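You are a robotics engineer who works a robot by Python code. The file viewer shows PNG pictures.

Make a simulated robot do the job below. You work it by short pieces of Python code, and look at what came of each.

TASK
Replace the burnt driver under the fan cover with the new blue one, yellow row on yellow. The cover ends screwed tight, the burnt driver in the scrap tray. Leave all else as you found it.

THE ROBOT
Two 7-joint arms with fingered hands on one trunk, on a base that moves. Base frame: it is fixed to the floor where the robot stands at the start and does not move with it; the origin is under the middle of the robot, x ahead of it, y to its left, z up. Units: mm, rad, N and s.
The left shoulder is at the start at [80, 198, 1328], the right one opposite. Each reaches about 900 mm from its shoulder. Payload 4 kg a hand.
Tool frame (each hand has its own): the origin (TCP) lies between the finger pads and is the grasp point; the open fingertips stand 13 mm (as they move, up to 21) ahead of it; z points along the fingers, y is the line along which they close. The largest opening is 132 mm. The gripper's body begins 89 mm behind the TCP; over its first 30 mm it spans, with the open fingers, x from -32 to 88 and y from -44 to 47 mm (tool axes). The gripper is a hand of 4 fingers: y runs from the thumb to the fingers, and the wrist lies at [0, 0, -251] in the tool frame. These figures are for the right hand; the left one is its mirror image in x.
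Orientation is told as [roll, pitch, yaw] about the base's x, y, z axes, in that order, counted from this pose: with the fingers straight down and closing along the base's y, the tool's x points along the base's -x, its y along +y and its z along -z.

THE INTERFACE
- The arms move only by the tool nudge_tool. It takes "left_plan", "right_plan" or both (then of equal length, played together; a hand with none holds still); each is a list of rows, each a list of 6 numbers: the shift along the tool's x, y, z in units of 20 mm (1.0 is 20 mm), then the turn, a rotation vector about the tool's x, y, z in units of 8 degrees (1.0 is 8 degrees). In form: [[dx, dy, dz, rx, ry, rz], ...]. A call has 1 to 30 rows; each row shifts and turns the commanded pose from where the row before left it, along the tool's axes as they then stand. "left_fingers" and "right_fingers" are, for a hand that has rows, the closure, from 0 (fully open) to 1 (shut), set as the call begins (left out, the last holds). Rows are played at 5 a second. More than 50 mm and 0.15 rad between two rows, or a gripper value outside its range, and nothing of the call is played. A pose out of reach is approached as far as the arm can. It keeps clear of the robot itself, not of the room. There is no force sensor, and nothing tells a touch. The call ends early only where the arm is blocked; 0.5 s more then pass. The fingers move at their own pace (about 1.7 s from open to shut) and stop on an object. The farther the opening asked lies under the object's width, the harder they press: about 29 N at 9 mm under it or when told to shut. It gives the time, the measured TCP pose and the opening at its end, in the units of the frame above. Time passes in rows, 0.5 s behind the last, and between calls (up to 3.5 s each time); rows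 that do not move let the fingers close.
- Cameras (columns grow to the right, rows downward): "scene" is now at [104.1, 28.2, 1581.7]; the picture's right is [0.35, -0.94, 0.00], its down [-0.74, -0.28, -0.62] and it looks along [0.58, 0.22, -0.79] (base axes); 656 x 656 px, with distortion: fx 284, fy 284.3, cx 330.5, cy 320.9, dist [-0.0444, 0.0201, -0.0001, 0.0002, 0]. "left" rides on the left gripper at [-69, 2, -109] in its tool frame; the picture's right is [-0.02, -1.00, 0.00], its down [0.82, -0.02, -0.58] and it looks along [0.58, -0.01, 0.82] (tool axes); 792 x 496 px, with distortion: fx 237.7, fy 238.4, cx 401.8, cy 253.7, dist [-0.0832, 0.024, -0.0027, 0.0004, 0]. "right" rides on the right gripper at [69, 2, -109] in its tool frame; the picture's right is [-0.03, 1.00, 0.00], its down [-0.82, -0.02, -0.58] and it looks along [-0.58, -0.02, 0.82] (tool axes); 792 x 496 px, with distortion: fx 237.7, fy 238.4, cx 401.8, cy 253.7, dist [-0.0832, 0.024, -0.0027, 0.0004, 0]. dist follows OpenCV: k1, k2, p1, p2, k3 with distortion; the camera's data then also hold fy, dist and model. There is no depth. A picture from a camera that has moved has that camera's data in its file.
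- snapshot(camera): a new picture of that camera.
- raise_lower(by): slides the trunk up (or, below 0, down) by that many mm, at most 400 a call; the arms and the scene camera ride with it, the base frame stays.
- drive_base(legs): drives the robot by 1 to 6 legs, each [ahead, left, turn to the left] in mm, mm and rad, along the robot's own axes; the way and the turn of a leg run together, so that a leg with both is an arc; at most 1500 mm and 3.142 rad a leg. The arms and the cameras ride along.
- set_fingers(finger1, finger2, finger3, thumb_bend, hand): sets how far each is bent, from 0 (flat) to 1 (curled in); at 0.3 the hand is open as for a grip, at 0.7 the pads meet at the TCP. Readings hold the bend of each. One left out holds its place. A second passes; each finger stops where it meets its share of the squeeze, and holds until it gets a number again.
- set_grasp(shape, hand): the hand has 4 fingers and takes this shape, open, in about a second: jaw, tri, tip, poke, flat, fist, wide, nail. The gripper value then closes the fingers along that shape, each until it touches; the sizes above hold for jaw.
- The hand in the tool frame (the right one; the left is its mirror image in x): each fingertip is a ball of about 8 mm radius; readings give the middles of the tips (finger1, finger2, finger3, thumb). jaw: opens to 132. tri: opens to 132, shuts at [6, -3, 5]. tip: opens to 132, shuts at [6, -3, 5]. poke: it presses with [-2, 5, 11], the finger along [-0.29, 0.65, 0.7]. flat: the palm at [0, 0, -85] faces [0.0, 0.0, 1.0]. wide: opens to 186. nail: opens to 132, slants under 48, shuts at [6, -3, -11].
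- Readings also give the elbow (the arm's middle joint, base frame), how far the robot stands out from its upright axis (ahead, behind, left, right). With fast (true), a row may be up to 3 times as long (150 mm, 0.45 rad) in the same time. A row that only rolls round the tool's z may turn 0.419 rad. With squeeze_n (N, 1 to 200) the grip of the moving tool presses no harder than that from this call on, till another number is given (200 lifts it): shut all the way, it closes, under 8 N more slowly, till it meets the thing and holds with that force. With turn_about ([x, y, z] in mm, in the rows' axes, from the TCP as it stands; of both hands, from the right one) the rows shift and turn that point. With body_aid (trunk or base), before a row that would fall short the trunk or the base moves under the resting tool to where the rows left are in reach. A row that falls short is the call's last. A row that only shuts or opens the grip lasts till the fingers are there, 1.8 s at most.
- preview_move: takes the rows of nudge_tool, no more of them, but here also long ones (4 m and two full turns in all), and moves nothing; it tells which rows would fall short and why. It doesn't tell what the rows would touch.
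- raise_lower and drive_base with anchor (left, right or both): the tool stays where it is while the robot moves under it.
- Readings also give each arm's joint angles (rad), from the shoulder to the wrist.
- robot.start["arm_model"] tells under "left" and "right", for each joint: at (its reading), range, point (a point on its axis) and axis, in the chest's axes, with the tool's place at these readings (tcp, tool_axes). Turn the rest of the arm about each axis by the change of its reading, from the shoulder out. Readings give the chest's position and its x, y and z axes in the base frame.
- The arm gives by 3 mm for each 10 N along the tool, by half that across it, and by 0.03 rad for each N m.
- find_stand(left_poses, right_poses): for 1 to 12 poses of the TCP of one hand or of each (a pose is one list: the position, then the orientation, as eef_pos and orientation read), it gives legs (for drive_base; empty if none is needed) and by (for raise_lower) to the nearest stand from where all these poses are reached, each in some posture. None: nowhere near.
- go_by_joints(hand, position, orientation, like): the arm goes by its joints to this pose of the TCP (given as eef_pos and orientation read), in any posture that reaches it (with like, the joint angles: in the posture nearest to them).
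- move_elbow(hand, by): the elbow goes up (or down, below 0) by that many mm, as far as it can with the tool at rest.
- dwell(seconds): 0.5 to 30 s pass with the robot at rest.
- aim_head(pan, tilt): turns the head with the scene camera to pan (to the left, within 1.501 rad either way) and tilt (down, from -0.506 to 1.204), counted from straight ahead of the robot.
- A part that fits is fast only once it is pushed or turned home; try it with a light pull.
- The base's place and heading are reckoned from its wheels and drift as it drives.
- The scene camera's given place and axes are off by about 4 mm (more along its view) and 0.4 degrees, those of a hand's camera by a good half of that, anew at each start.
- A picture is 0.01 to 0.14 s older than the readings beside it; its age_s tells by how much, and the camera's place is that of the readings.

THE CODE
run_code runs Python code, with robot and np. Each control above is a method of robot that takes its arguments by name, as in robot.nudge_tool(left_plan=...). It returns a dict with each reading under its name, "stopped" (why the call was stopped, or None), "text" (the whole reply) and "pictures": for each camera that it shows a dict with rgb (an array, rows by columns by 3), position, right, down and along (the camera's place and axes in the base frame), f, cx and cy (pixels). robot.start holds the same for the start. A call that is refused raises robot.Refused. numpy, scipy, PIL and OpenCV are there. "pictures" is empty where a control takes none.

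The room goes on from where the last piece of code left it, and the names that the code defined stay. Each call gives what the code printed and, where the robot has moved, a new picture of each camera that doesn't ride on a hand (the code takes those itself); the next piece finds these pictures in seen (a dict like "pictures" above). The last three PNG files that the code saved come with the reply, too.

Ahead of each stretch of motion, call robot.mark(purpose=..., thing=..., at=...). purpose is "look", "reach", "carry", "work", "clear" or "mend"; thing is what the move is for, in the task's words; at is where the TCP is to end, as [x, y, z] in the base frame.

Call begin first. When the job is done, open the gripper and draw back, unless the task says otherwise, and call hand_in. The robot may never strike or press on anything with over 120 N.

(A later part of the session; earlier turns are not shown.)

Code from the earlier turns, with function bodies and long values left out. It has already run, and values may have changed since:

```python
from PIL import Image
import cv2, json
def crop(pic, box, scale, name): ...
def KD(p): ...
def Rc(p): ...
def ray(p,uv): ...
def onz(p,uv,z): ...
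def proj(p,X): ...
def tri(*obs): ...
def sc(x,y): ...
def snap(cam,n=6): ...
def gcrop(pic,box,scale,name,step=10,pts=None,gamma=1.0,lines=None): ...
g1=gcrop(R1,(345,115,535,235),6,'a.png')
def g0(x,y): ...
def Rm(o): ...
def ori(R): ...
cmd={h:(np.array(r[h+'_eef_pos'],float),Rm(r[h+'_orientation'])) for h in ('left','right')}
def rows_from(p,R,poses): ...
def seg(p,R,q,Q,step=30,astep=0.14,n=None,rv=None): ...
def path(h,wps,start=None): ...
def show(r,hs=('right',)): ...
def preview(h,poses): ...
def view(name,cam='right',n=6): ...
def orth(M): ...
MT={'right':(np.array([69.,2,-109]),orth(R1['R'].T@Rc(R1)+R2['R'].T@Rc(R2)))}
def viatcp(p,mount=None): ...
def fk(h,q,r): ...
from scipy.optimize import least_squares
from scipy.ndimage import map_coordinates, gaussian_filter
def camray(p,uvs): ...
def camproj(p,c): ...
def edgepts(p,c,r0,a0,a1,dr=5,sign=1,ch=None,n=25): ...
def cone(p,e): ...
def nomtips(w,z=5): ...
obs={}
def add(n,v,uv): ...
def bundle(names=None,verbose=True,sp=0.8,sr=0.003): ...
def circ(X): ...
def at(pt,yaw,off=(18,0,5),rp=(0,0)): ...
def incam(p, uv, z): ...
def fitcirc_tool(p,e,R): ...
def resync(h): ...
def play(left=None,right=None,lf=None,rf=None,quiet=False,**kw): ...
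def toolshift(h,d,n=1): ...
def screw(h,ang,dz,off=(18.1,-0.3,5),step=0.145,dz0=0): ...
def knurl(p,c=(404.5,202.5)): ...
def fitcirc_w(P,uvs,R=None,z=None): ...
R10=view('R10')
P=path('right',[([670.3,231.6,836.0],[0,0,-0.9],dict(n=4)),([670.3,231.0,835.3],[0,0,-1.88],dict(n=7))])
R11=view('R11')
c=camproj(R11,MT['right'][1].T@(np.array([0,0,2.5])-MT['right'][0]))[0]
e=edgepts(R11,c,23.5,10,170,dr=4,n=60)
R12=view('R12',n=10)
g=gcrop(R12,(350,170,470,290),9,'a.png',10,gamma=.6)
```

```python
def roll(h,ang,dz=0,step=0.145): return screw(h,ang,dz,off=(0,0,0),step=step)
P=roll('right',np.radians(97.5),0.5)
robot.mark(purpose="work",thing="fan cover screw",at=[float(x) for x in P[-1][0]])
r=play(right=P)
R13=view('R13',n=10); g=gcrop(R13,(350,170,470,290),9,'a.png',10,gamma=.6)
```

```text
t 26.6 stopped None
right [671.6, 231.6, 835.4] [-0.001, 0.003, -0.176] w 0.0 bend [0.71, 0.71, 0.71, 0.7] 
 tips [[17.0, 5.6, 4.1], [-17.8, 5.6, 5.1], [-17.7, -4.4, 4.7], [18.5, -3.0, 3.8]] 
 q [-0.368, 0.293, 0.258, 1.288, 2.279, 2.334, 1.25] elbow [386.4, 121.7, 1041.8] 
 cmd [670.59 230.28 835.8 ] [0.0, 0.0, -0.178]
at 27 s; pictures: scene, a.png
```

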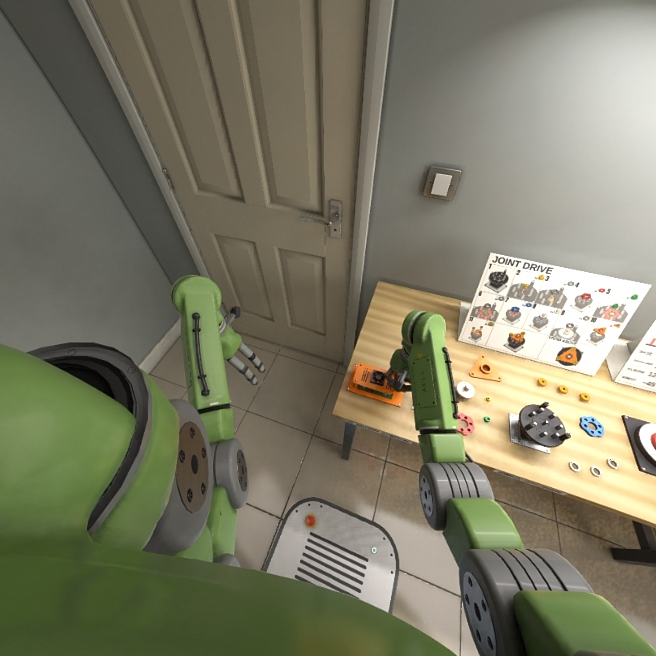

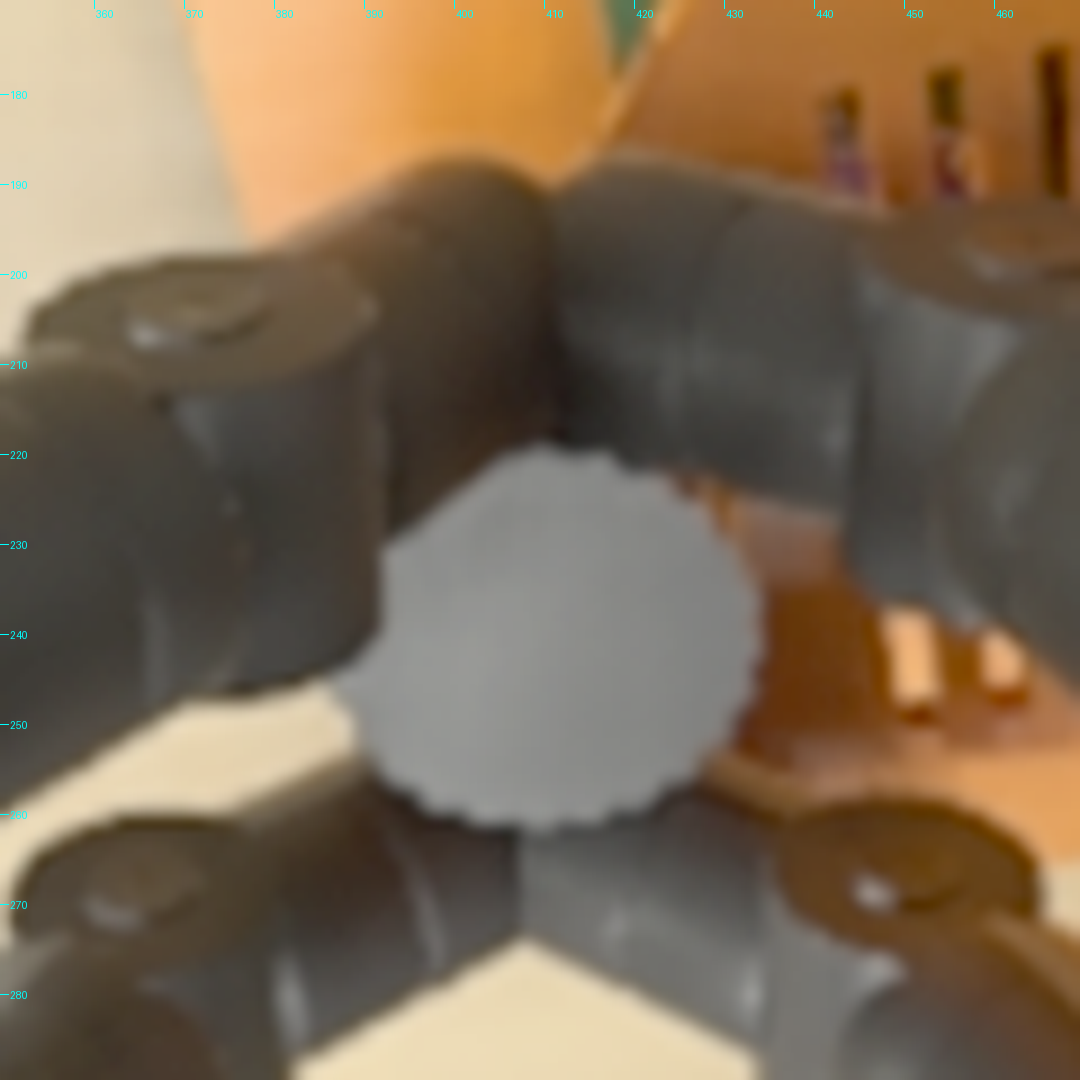

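```python
def rect_tool(p,z,x0,x1,y0,y1,res=0.05,gamma=1):
    t,M=MT[p['cam']]
    xs=np.arange(x1,x0,-res); ys=np.arange(y0,y1,res); Y,X=np.meshgrid(ys,xs)
    P=np.stack([X,Y,np.full_like(X,z)],-1).reshape(-1,3)
    uv=camproj(p,(P-t)@M).reshape(*X.shape,2).astype(np.float32)
    a=cv2.remap(p['rgb'],uv[...,0],uv[...,1],cv2.INTER_LANCZOS4)
    return (255*(a/255.)**gamma).astype(np.uint8)
ims=[rect_tool(p,2.7,-16,15,-15,16,res=0.06,gamma=.6) for p in (R11,R12,R13)]
Image.fromarray(np.hstack(ims)).save('a.png')
```

```text
at 27 s; pictures: a.png
```

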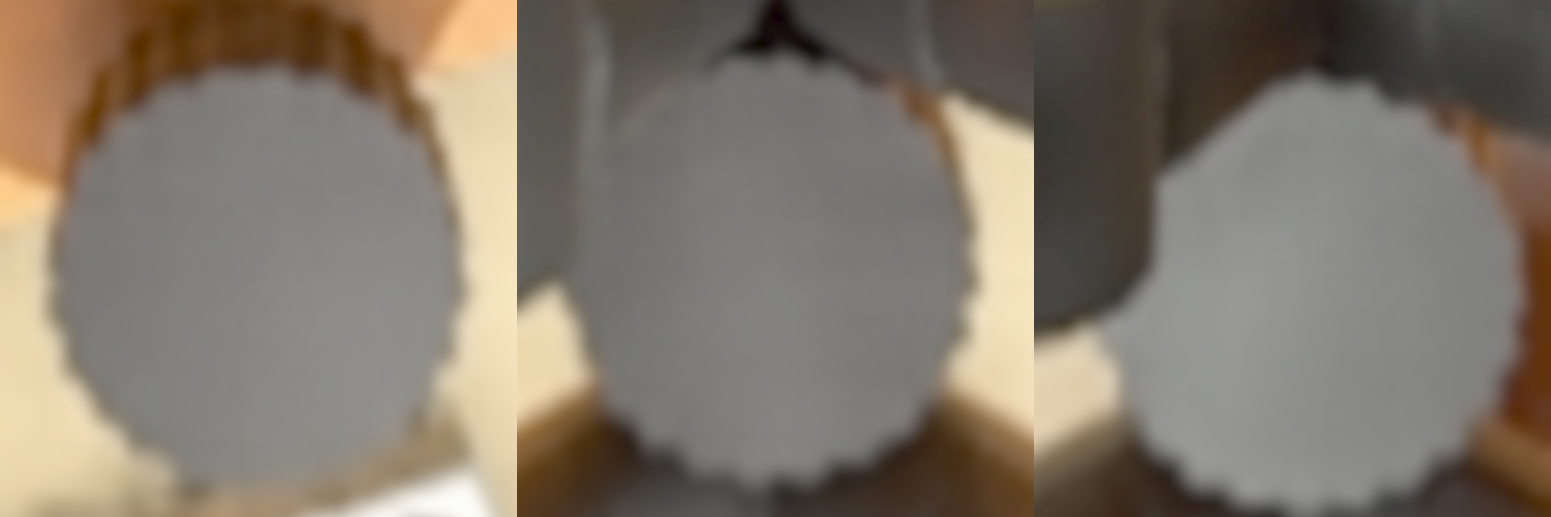

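```python
P=roll('right',4.05,2.5)
print(preview('right',P))
robot.mark(purpose="work",thing="fan cover screw",at=[float(x) for x in P[-1][0]])
r=play(right=P)
R14=view('R14',n=10); g=gcrop(R14,(350,170,470,290),9,'a.png',10,gamma=.6)
gcrop(R14,(0,0,792,496),1.5,'b.png',50)
```

```text
every row is in reach
right fingertips at the last pose, as now bent (base frame): [[688.0, 239.0, 835.0], [661.0, 215.0, 834.0], [654.0, 223.0, 834.0], [683.0, 246.0, 835.0]]
t 32.6 stopped None
right [670.3, 232.6, 838.4] [-0.003, -0.002, -2.408] w 0.0 bend [0.71, 0.71, 0.71, 0.7] 
 tips [[17.2, 7.0, 4.2], [-18.3, 4.7, 5.4], [-17.7, -4.4, 4.7], [18.5, -3.0, 3.8]] 
 q [-0.367, 0.099, 0.721, 0.942, 2.367, 2.199, -2.717] elbow [381.8, 120.1, 1068.0] 
 cmd [670.59 230.28 838.3 ] [0.0, 0.0, -2.411]
at 33 s; pictures: scene, a.png, b.png
```

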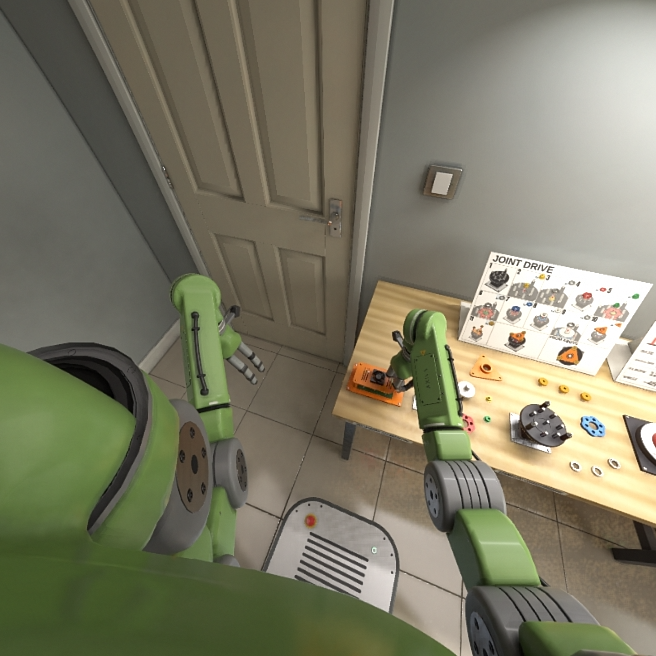

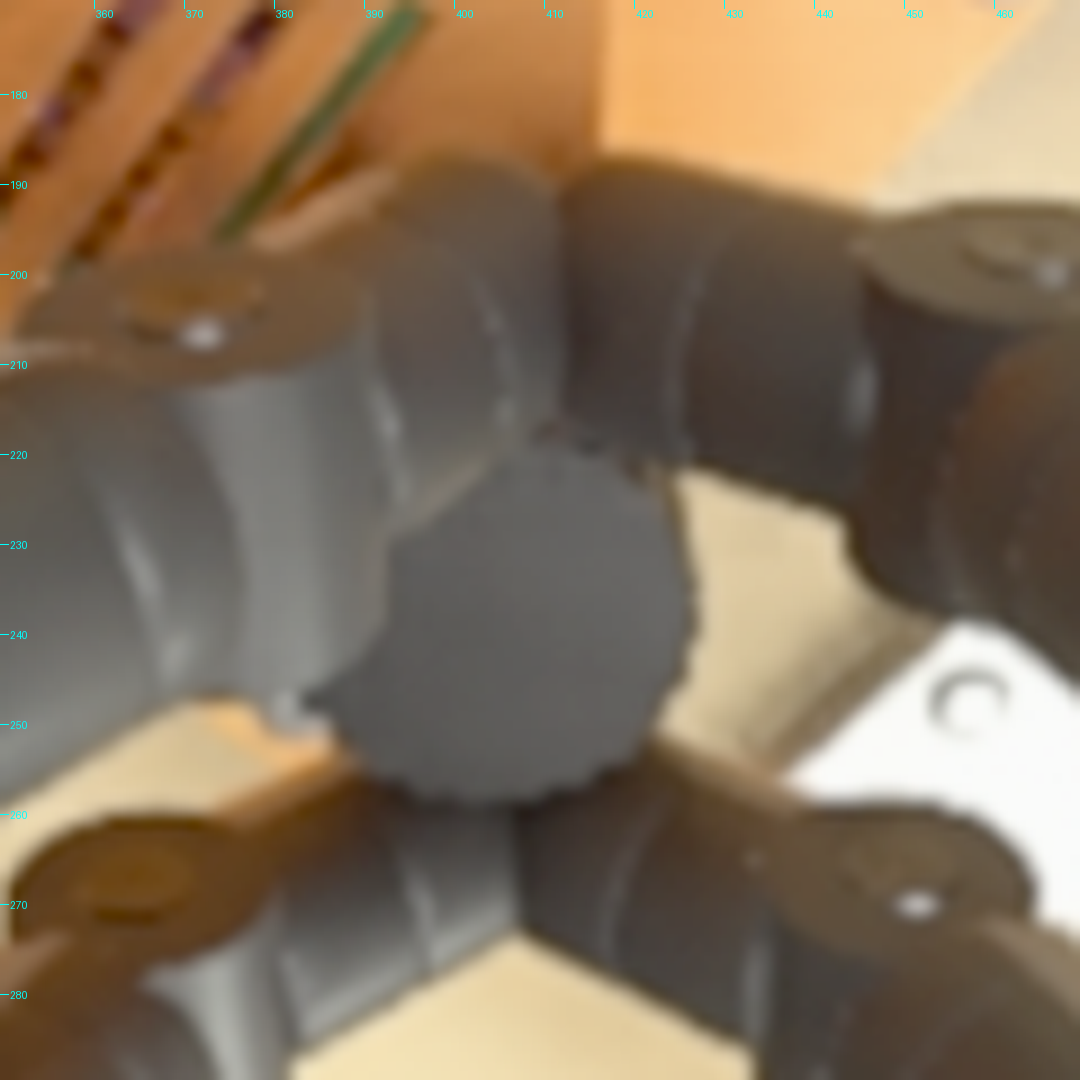

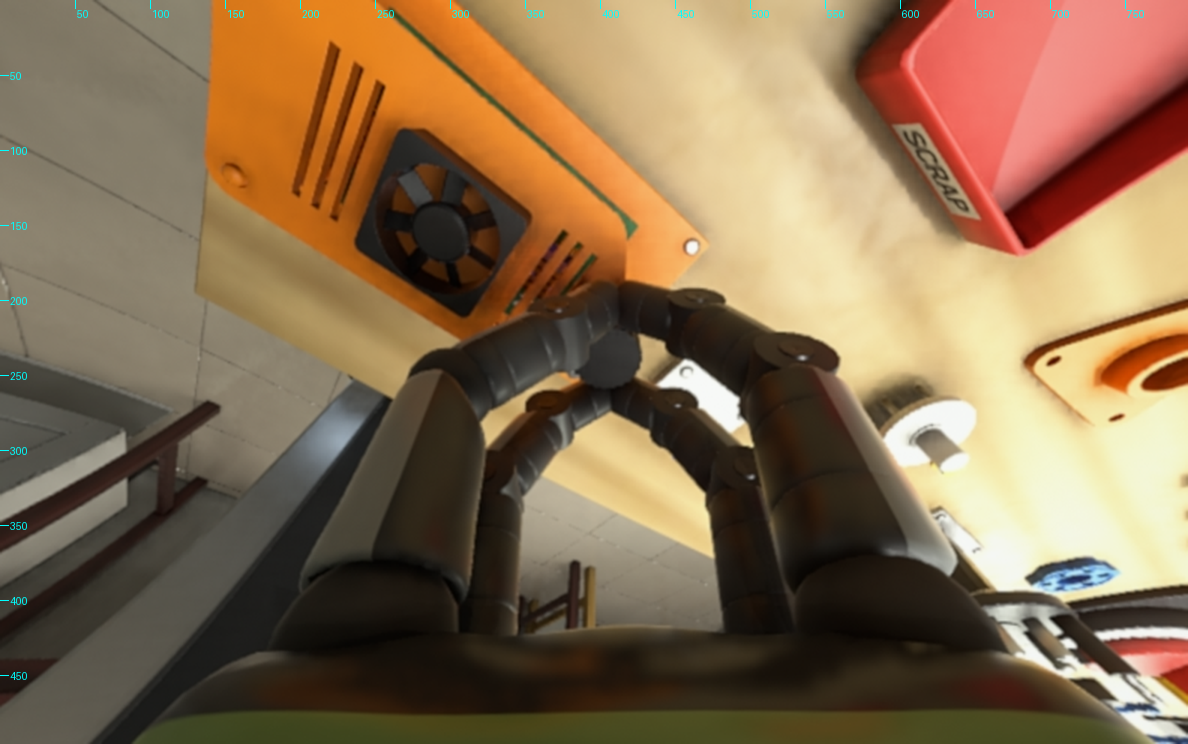

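```python
ga=gcrop(R14,(130,20,490,270),3.3,'a.png',20)
gb=gcrop(R13,(200,60,640,300),2.7,'b.png',20)
ims=[rect_tool(p,2.7,-16,15,-15,16,res=0.06,gamma=.6) for p in (R12,R13,R14)]
Image.fromarray(np.hstack(ims)).save('c.png')
```

```text
at 33 s; pictures: a.png, b.png, c.png
```

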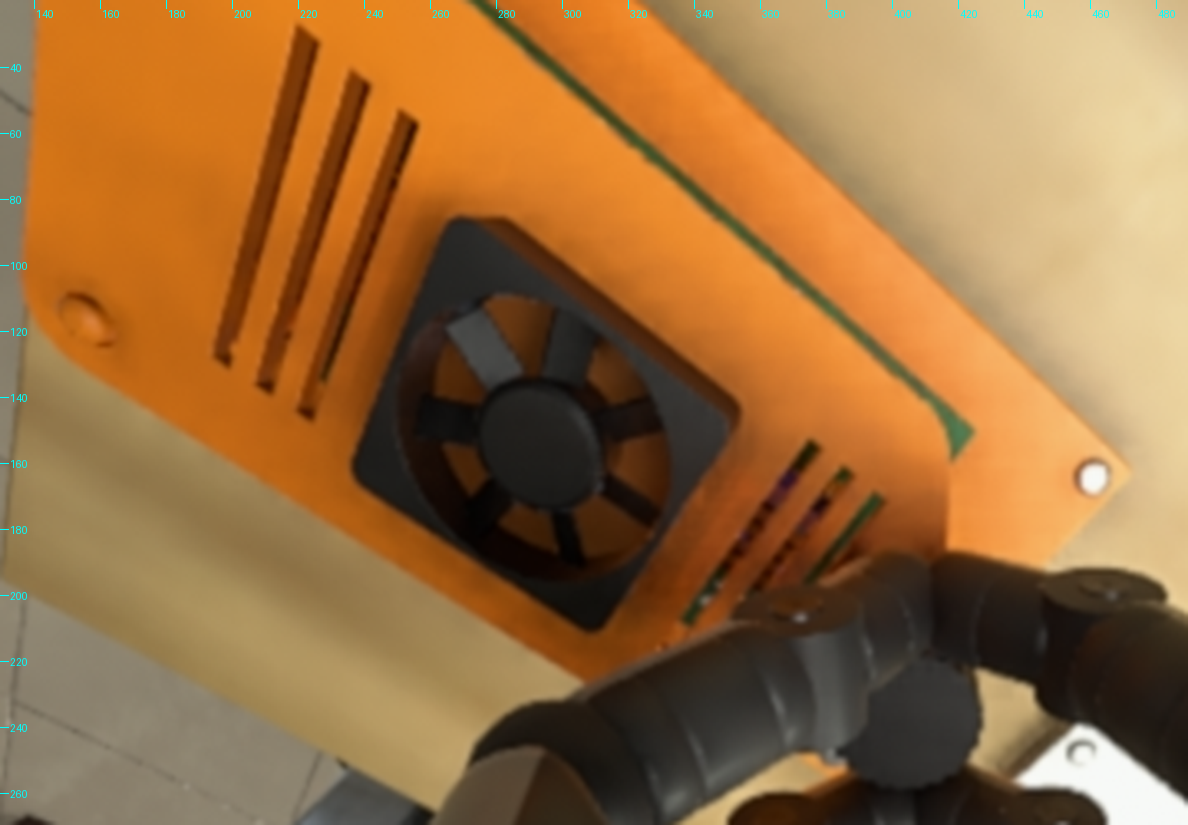

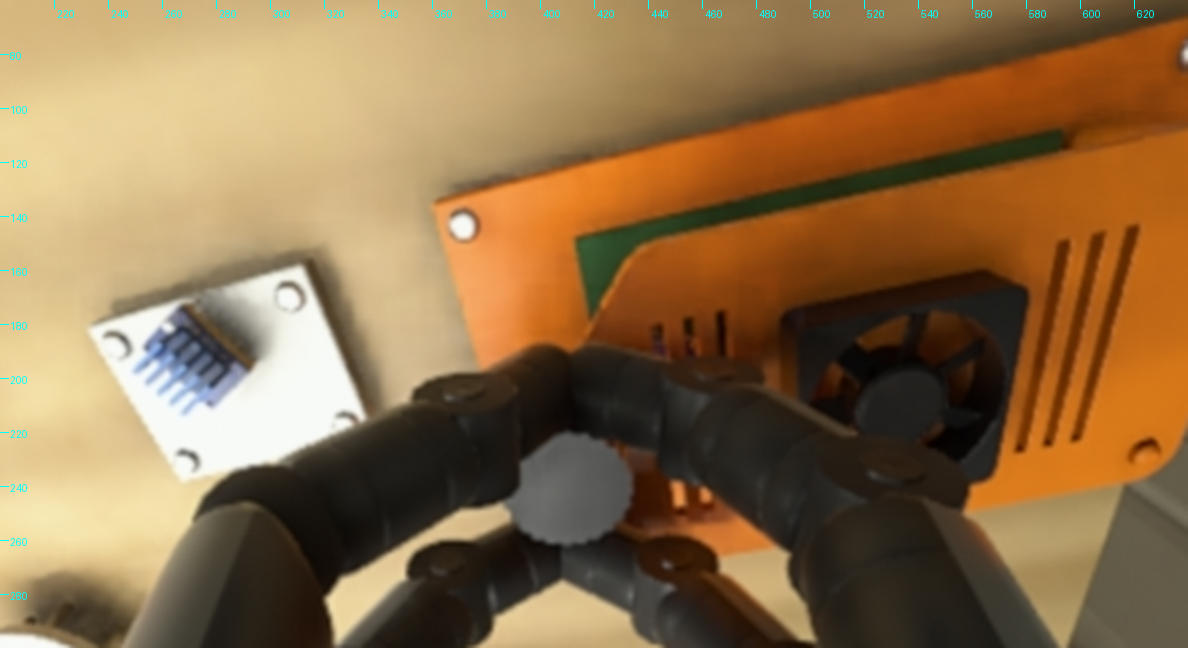

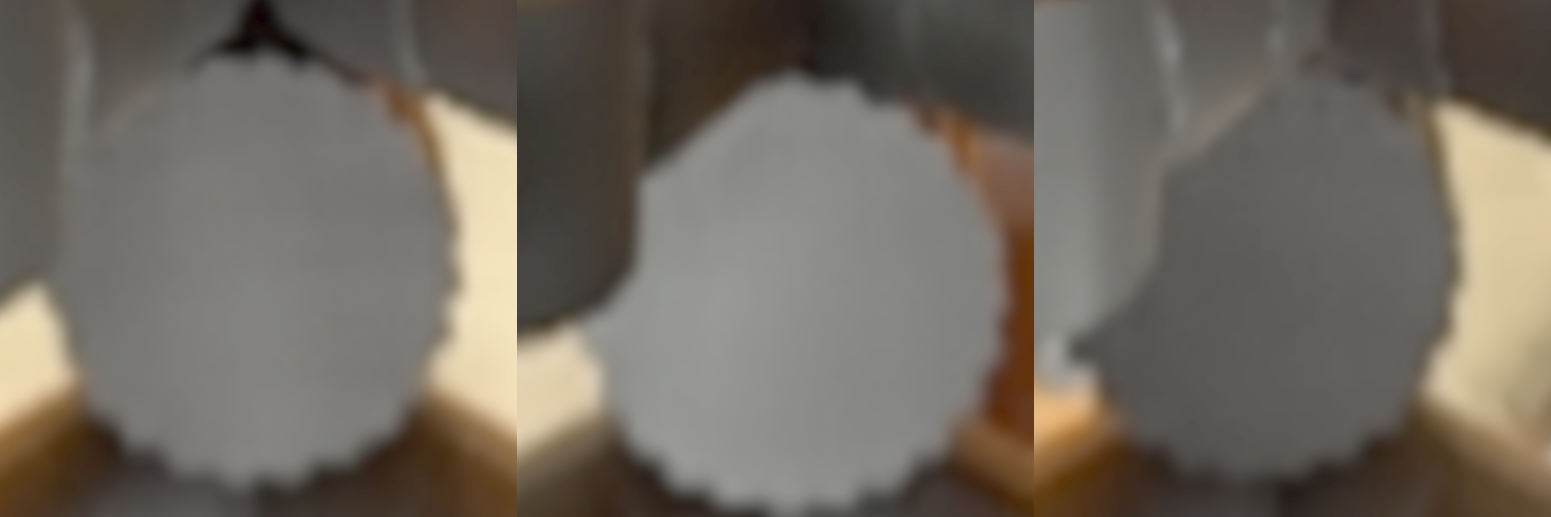

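```python
for n,b in [('fan',(540,445)),('scr br',(1094,477)),('s1b',(880,496)),('s3f',(688,623)),('s3b',(816,443)),('pad bl',(1084,722)),('pad s bl',(1082,751)),('pinB0',(0,0)),('pinF',(86,319)),('pcb br',(974,431))]:
    if b!=(0,0): add(n,'R14',ga(*b))
add('pinF','R1',g1(988,250))
for n,b in [('scr fr',(463,225)),('pad fl',(304,263)),('pad fr',(89,328)),('pad br',(184,481)),('pad s fl',(290,297)),('s1f',(657,324)),('s3f',(721,311)),('pcb fr',(576,237)),('pcb fl',(1062,129)),('pinB',(1144,451))]:
    add(n,'R13',gb(*b))
add('pinB','R1',g1(927,592)); add('pcb fr','R1',g1(244,196)); add('pcb fl','R1',g1(868,169))
ga9=lambda x,y:(220+(x+.5)/3-.5,50+(y+.5)/3-.5)
add('pcb fr','R9b',ga9(545,120))
PV,PT=bundle()
def knobz(P,p,ctr):
    X=np.array([ctr[0],ctr[1],2.7]); t,M=MT['right']; uv=camproj(p,(X-t)@M)[0]
    return uv
def rt(x,y): return (15-y*.06,-15+x*.06)
MTold=(np.array([63.84,-1.3,-104.25]),None)
for nm,p,uv in (('R13',R13,(410.3,240.3)),('R14',R14,(403.7,238.3))):
    o,d=ray(PV[nm],uv); K0=PT['knob']; s_=((K0[:2]-o[:2])@d[:2])/(d[:2]@d[:2]); print(nm,o+d*s_)
```

```text
cost 112.27871901100187 ball 7.831104767277134
right mount [  64.23   -1.46 -104.01] [-0.0012, 0.0055, -0.0024]
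R1 [0.25 0.6  0.09] [0.0023, -0.0012, 0.0004]
R13 [-0.6   0.01  0.11] [-0.001, 0.0015, -0.0015]
R14 [ 1.19 -1.23 -0.27] [0.0016, 0.0016, 0.0004]
R2 [-0.45 -0.61 -0.51] [-0.0006, -0.0009, 0.0022]
R4 [-0.33  1.06  0.11] [-0.0017, -0.0015, 0.0013]
R7 [-0.33  0.11 -0.39] [-0.002, -0.0012, 0.0013]
R9b [ 0.45 -0.01  0.97] [0.0023, 0.0024, -0.0043]
knob [670.89 233.42 835.44] {'R1': 0.1, 'R2': 0.1, 'R4': 0.3, 'R7': 0.2}
fan [669.12 297.11 831.52] {'R1': 0.2, 'R2': 0.4, 'R4': 0.5, 'R9b': 0.5, 'R7': 0.3, 'R14': 0.3}
scr fr [629.39 218.66 785.94] {'R1': 0.0, 'R2': 0.4, 'R4': 0.3, 'R9b': 0.3, 'R13': 0.2}
scr br [713.33 221.04 786.19] {'R1': 0.3, 'R2': 0.1, 'R4': 0.1, 'R9b': 0.2, 'R7': 0.5, 'R14': 0.2}
s1f [648.38 254.53 822.02] {'R1': 0.4, 'R2': 0.3, 'R4': 0.5, 'R9b': 0.3, 'R7': 0.5, 'R13': 0.5}
s1b [691.89 255.95 823.53] {'R1': 0.2, 'R2': 0.3, 'R4': 0.4, 'R7': 0.2, 'R14': 0.3}
s3f [648.19 266.53 821.2 ] {'R1': 0.2, 'R2': 0.3, 'R4': 0.8, 'R9b': 0.5, 'R7': 0.5, 'R14': 9.7, 'R13': 0.1}
s3b [691.62 267.65 822.44] {'R1': 0.3, 'R2': 0.4, 'R4': 0.5, 'R9b': 0.6, 'R7': 0.1, 'R14': 0.7}
pad fl [629.43 180.67 786.68] {'R1': 0.3, 'R2': 0.2, 'R4': 0.1, 'R9b': 0.4, 'R13': 0.4}
pad bl [675.24 181.86 787.27] {'R1': 0.2, 'R2': 0.3, 'R4': 0.3, 'R9b': 0.5, 'R7': 0.2, 'R14': 0.6}
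pad br [677.38 121.31 785.15] {'R1': 0.3, 'R2': 0.2, 'R9b': 0.3, 'R13': 0.3}
pad fr [631.37 121.29 787.31] {'R1': 0.2, 'R2': 0.7, 'R9b': 0.2, 'R13': 0.3}
pad s fl [635.49 175.07 788.4 ] {'R1': 0.1, 'R2': 0.8, 'R4': 0.5, 'R9b': 0.4, 'R13': 0.3}
pad s bl [669.34 175.9  787.8 ] {'R1': 0.3, 'R2': 0.3, 'R4': 0.2, 'R9b': 0.4, 'R7': 0.2, 'R14': 0.2}
pinF [639.35 356.5  823.18] {'R14': 0.1, 'R1': 0.3}
pcb fr [637.01 242.64 785.64] {'R13': 0.3, 'R1': 0.3, 'R9b': 0.2}
pcb fl [634.45 348.64 786.48] {'R13': 0.2, 'R1': 0.3}
pinB [696.83 359.13 820.43] {'R13': 0.0, 'R1': 0.1}
R13 [670.87 233.28 836.4 ]
R14 [671.02 233.27 837.75]
at 33 s; pictures: none, as the robot has not moved
```

```python
del obs['s3f']['R14']
PV,PT=bundle(verbose=False)
def kz(P,uv):
    o,d=ray(P,uv); K0=PT['knob']; s_=((K0[:2]-o[:2])@d[:2])/(d[:2]@d[:2]); return o+d*s_-K0
print(PT['knob'],kz(PV['R13'],(410.3,240.3)),kz(PV['R14'],(403.7,238.3)))
unscrewed=cmd['right']
robot.mark(purpose="work",thing="fan cover screw",at=[670.6,230.3,843.3])
r=play(right=toolshift('right',[0,0,-5],n=2))
R15=view('R15',n=10); ga=gcrop(R15,(130,20,490,270),3.3,'a.png',20)
ims=[rect_tool(p,2.7,-16,15,-15,16,res=0.06,gamma=.6) for p in (R14,R15)]
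Image.fromarray(np.hstack(ims)).save('c.png')
```

```text
[670.83 233.34 835.43] [-0.   -0.01  1.09] [ 0.18 -0.2   1.6 ]
t 33.5 stopped None
right [670.6, 230.9, 842.1] [-0.003, -0.004, -2.41] w 0.0 bend [0.71, 0.71, 0.71, 0.7] 
 tips [[17.2, 7.0, 4.2], [-18.3, 4.7, 5.4], [-17.7, -4.4, 4.7], [18.5, -3.0, 3.8]] 
 q [-0.367, 0.094, 0.735, 0.944, 2.353, 2.218, -2.726] elbow [382.0, 125.3, 1070.3] 
 cmd [670.59 230.28 843.3 ] [0.0, 0.0, -2.411]
at 33 s; pictures: scene, a.png, c.png
```

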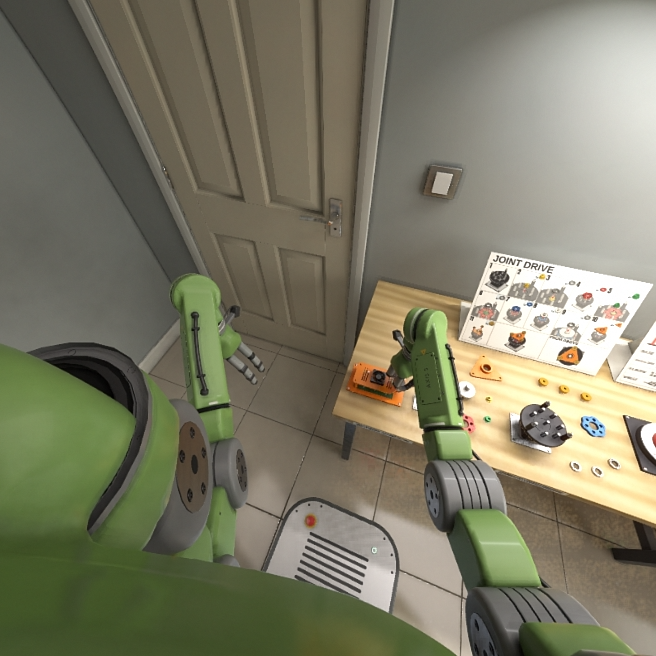

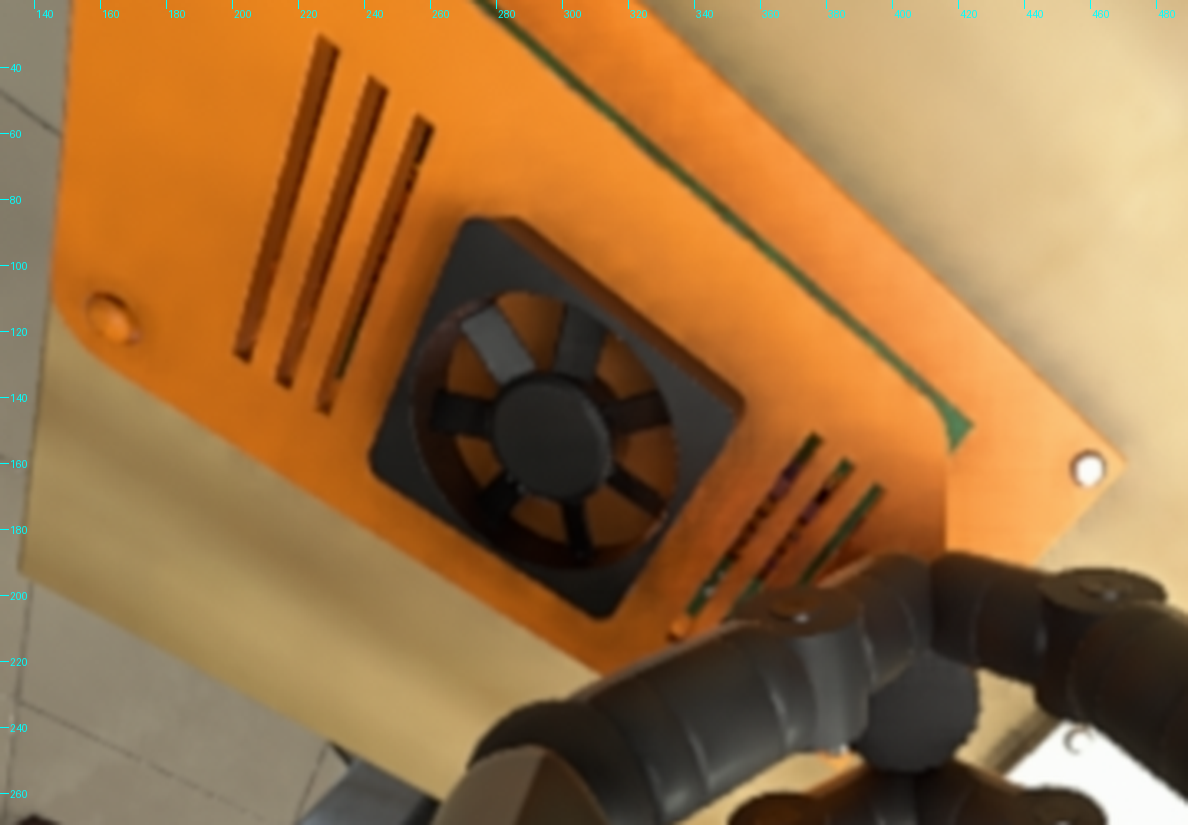

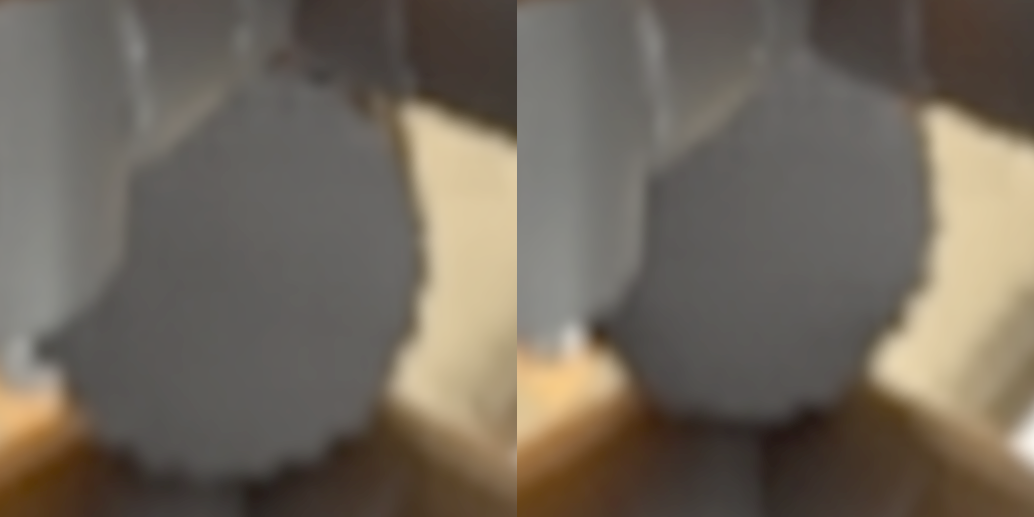

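```python
def rollseg(start,ang,step=0.41):
    p,R=start; return seg(p,R,p,None,rv=[0,0,ang],n=int(np.ceil(abs(ang)/step)))
P=path('right',[([670.3,231.3,843.3],None,dict(n=2))])
P+=rollseg(P[-1],-(4.05+np.radians(97.5)))
P+=path('right',[([670.3,231.3,835.3],None,dict(n=2))],start=P[-1])
print(preview('right',P))
robot.mark(purpose="reach",thing="fan cover screw",at=[670.3,231.3,835.3])
r=play(right=P,rf=0.72)
R16=view('R16',n=10); g=gcrop(R16,(320,150,500,300),6,'a.png',10,gamma=.8)
ims=[rect_tool(p,2.7,-22,22,-22,22,res=0.08,gamma=.6) for p in (R11,R16)]
Image.fromarray(np.hstack(ims)).save('c.png')
```

```text
every row is in reach
right fingertips at the last pose, as now bent (base frame): [[683.0, 247.0, 832.0], [669.0, 214.0, 831.0], [660.0, 216.0, 831.0], [673.0, 251.0, 832.0]]
t 38.4 stopped None
right [670.1, 232.7, 836.8] [-0.001, 0.0, -1.88] w 36.2 bend [0.59, 0.59, 0.59, 0.59] 
 tips [[18.7, 25.3, 4.3], [-17.5, 27.2, 5.5], [-18.3, -26.5, 5.2], [18.4, -26.9, 6.1]] 
 q [-0.37, 0.365, 0.105, 1.401, 2.243, 2.386, 2.916] elbow [386.7, 124.4, 1034.6] 
 cmd [670.3 231.3 835.3] [0.0, 0.0, -1.88]
at 38 s; pictures: scene, a.png, c.png
```

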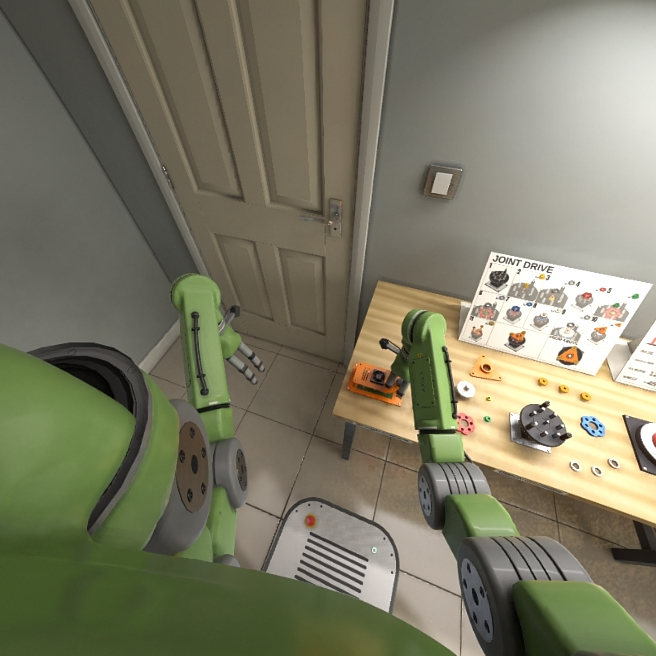

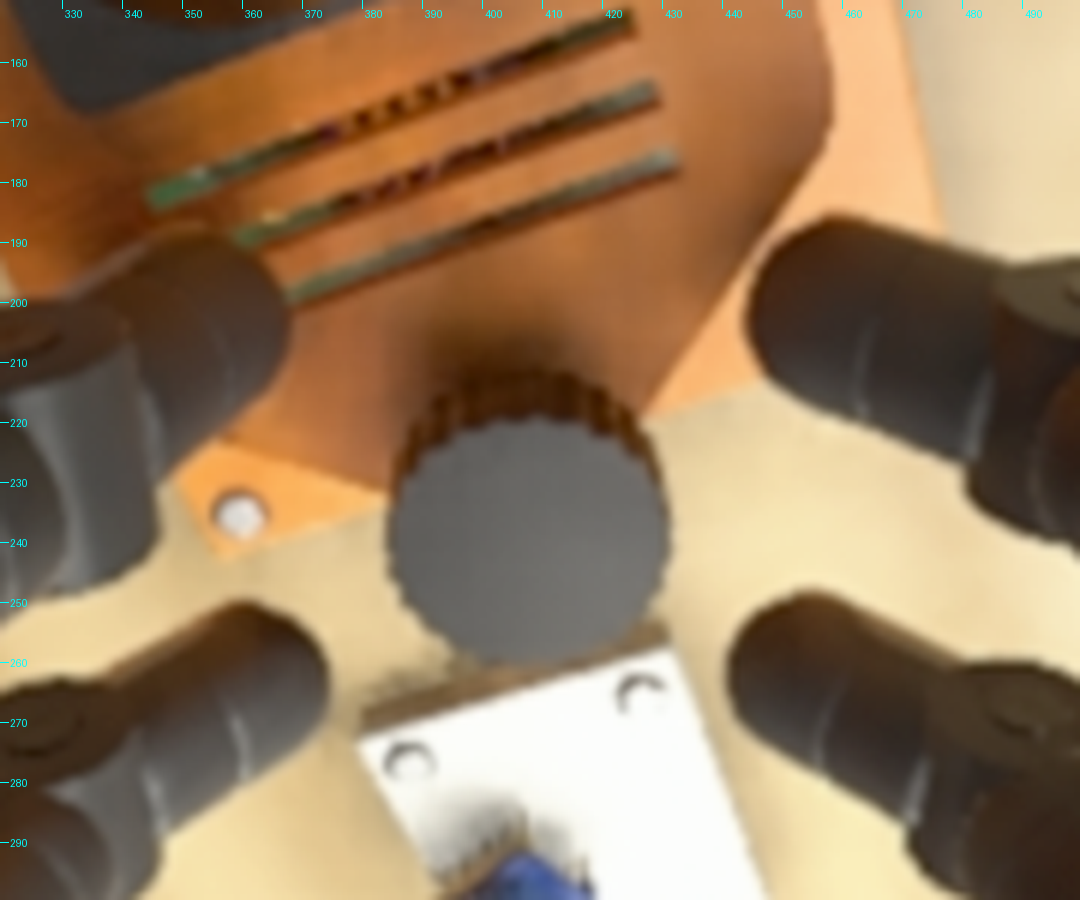

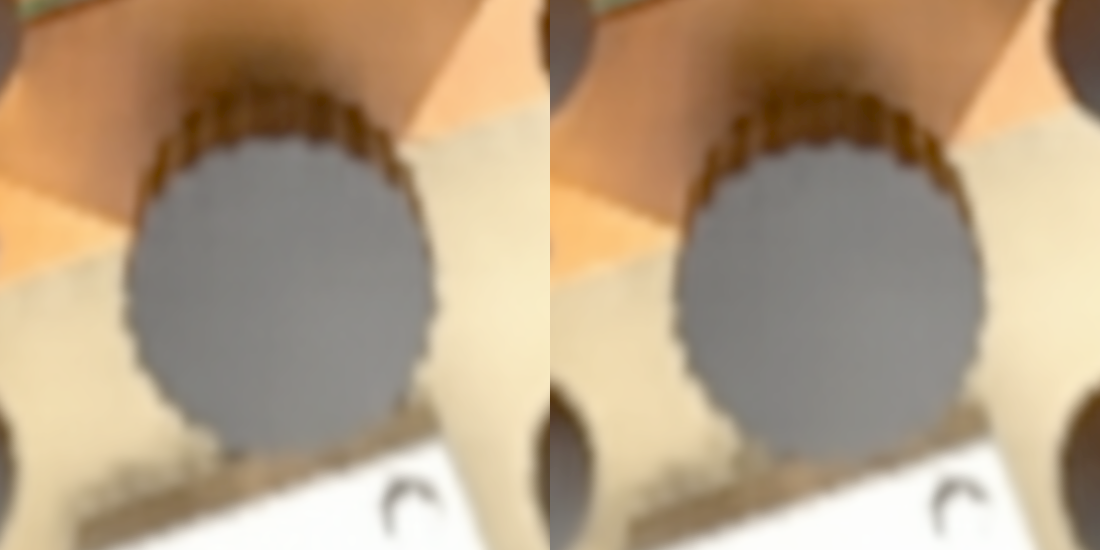

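```python
def shift(p,q,box,mask=None):
    a=cv2.cvtColor(p['rgb'],cv2.COLOR_RGB2GRAY).astype(np.float32); b=cv2.cvtColor(q['rgb'],cv2.COLOR_RGB2GRAY).astype(np.float32)
    a=cv2.GaussianBlur(a,(0,0),1.0); b=cv2.GaussianBlur(b,(0,0),1.0)
    x0,y0,x1,y1=box; V,U=np.mgrid[y0:y1,x0:x1]; A=a[y0:y1,x0:x1]
    def f(x):
        B=map_coordinates(b,[V+x[1],U+x[0]],order=3); return (B*x[2]+x[3]-A).ravel()
    return least_squares(f,[0,0,1,0],loss='soft_l1',f_scale=5,diff_step=None).x[:2]
for n,b in [('slots',(375,150,435,195)),('fan',(322,140,380,172)),('cover edge r',(432,175,446,212)),('cover edge l',(356,218,378,232)),('screw',(352,229,367,243)),('pad',(378,264,435,284)),('knob top edge',(392,216,424,228)),('knob',(381,222,435,252))]:
    print(n,shift(R11,R16,b))
for p in (R11,R16):
    G=p['rgb'].astype(float); 
    print(np.round(G[208:226,398:418].mean(1)[:,2]),np.round(G[254:266,402:414].mean(1)[:,0]-G[254:266,402:414].mean(1)[:,2]))
```

```text
slots [-0.01  0.49]
fan [0.26 0.19]
cover edge r [-0.39  0.28]
cover edge l [0.75 0.31]
screw [0.01 0.09]
pad [ 0.   -0.03]
knob top edge [-0.12  0.71]
knob [-0.01  0.72]
[13. 12.  9.  5.  4.  3.  4.  4.  5.  6. 16. 38. 60. 72. 76. 76. 77. 77.] [ 6.  6.  6.  8. 13. 25. 42. 55. 58. 51. 38. 24.]
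[13. 12. 11.  8.  4.  2.  2.  2.  3.  3.  6. 17. 38. 60. 71. 75. 76. 76.] [ 6.  6.  6.  7.  8. 16. 29. 44. 52. 50. 38. 24.]
at 38 s; pictures: none, as the robot has not moved
```

```python
robot.mark(purpose="work",thing="fan cover screw",at=[670.3,231.3,838.3])
r=play(right=toolshift('right',[-0.4,0.3,0.5]),rf=1.0,quiet=True)
R17=view('R17',n=6)
P=rollseg(cmd['right'],5.75,step=0.3)
P+=path('right',[(cmd['right'][0]+[0,0,3.5],None,dict(n=2))],start=P[-1])
r=play(right=P)
R18=view('R18',n=10); ga=gcrop(R18,(130,20,490,270),3.3,'a.png',20)
ims=[rect_tool(p,2.7,-16,15,-15,16,res=0.06,gamma=.6) for p in (R17,R14,R18)]
Image.fromarray(np.hstack(ims)).save('c.png')
```

```text
NOTE {'stopped in row 17 (right hand)': 'the arm was blocked; the commanded pose is now the measured one'}
STOPPED stopped in row 17 (right hand): the arm was blocked; the commanded pose is now the measured one
t 43.2 stopped stopped in row 17 (right hand): the arm was blocked; the commanded pose is now the measured one
right [689.4, 221.6, 844.7] [-0.016, 0.069, 2.443] w 0.0 bend [0.69, 0.81, 0.64, 0.72] 
 tips [[17.5, 12.8, 1.9], [-18.2, -12.0, -6.5], [-17.8, -14.9, 9.3], [18.5, 3.7, 1.8]] 
 q [-0.353, 0.182, 0.545, 1.093, 2.309, 2.21, -1.316] elbow [389.8, 121.7, 1056.3] 
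 cmd [689.4 221.6 844.7] [-0.016, 0.069, 2.443]
at 43 s; pictures: scene, a.png, c.png
```

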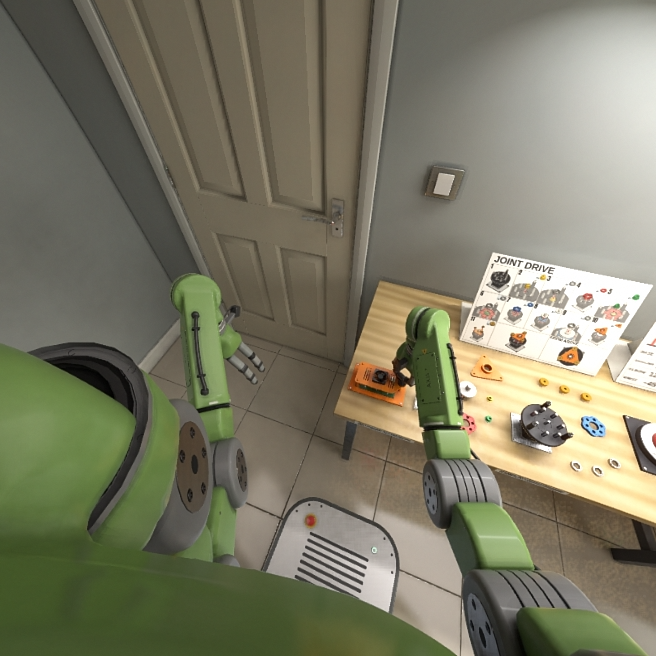

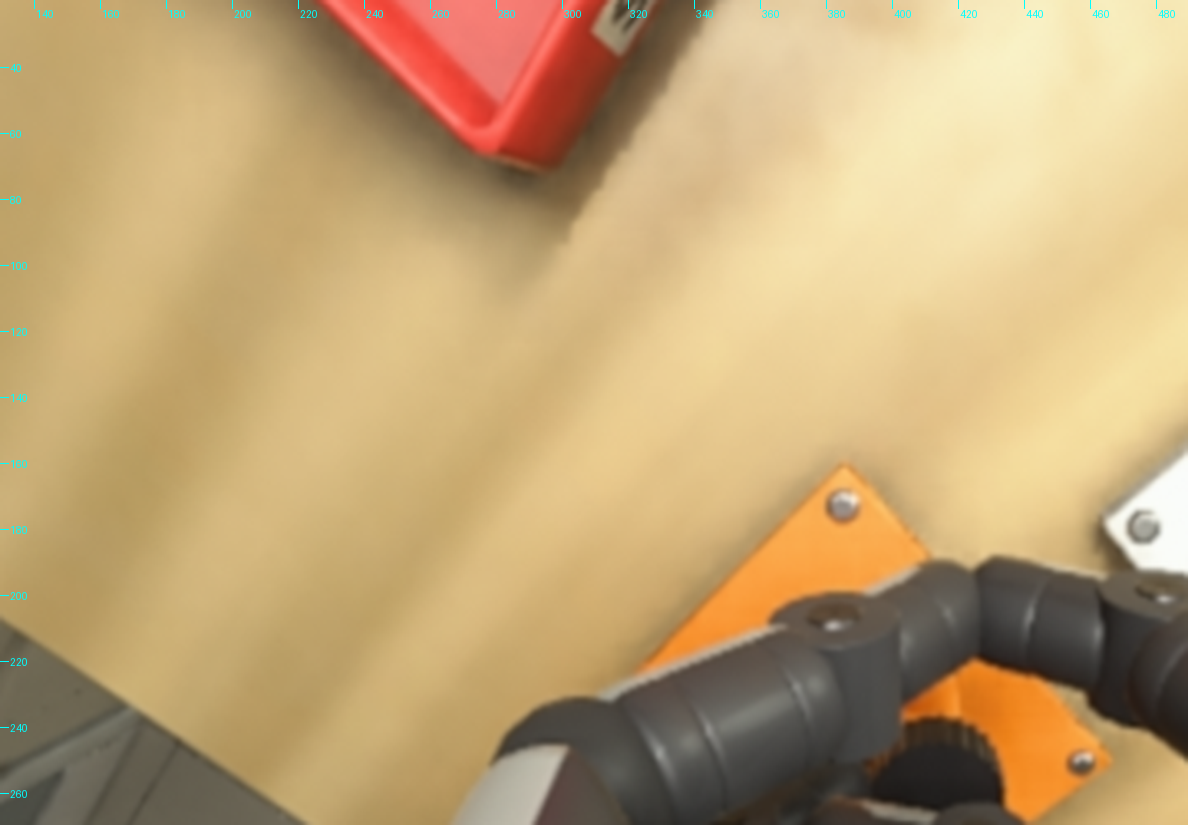

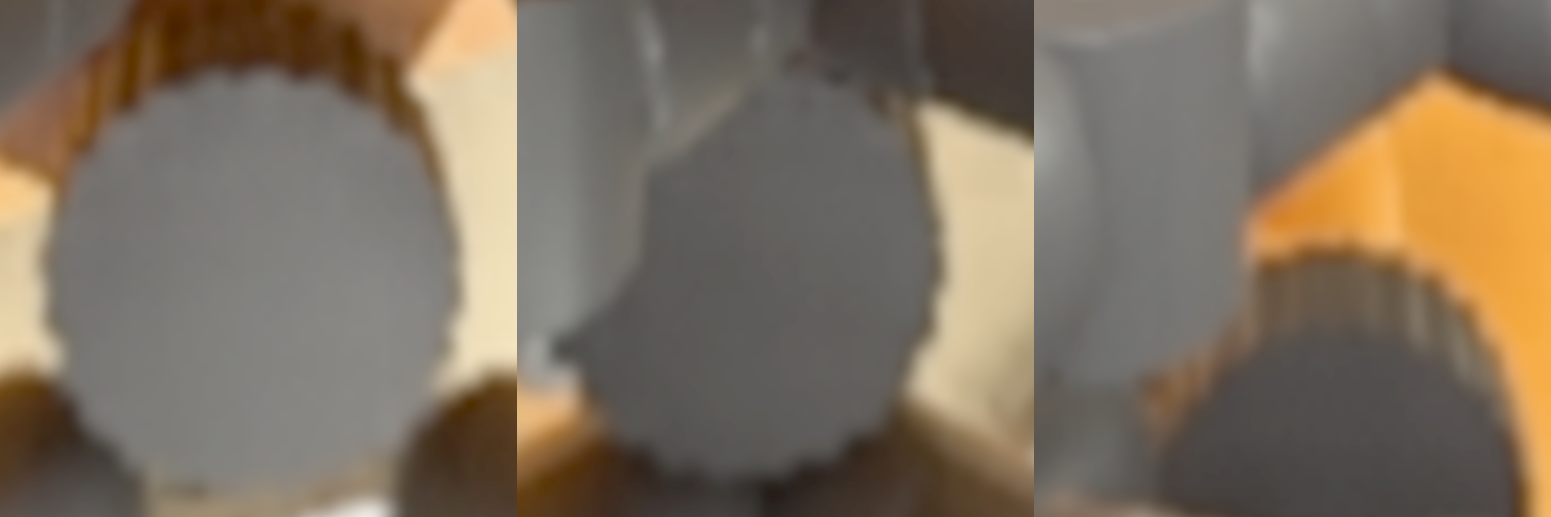

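```python
print(r['text'])
gcrop(R18,(0,0,792,496),1.5,'a.png',50,gamma=.8)
gcrop(R18,(280,150,540,400),4,'b.png',20,gamma=.6)
S=snap('scene'); gcrop(S,(335,340,445,420),9,'c.png')
```

```text
clock: 43.2
left_eef_pos: [503.6, 656.5, 944.4]
left_orientation: [-0.002, 0.002, -0.003]
left_grip_width: 131.9
left_shape: jaw
left_bend: [0.3, 0.3, 0.3, 0.3]
left_fingertips: [[-18.1, 74.8, 5.1], [17.7, 74.4, 4.3], [18.1, -73.8, 5.0], [-17.6, -74.0, 5.0]]
left_joint angles: [0.618, -0.702, 1.548, 1.127, 1.066, -2.602, 2.018]
left_elbow: [263.7, 483.0, 1110.0]
right_eef_pos: [689.4, 221.6, 844.7]
right_orientation: [-0.016, 0.069, 2.443]
right_grip_width: 0.0
right_shape: tip
right_bend: [0.69, 0.81, 0.64, 0.72]
right_fingertips: [[17.5, 12.8, 1.9], [-18.2, -12.0, -6.5], [-17.8, -14.9, 9.3], [18.5, 3.7, 1.8]]
right_joint angles: [-0.353, 0.182, 0.545, 1.093, 2.309, 2.21, -1.316]
right_elbow: [389.8, 121.7, 1056.3]
right joints allow a turn about the tool's z of: [4.363, -1.745]
trunk travel left (down, up): [-733.0, 107.0]
robot x, y, heading: [147.8, 258.8, -0.002]
stands out: [609.0, 275.0, 479.0, 280.0]
chest position: [150.1, 266.2, 1322.6]
chest axes: [[1.0, -0.0026, 0.0005], [0.0026, 1.0, -0.004], [-0.0005, 0.004, 1.0]]
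head pan, tilt: [0.36, 0.901]
stopped in row 17 (right hand): the arm was blocked; the commanded pose is now the measured one
at 43 s; pictures: a.png, b.png, c.png
```

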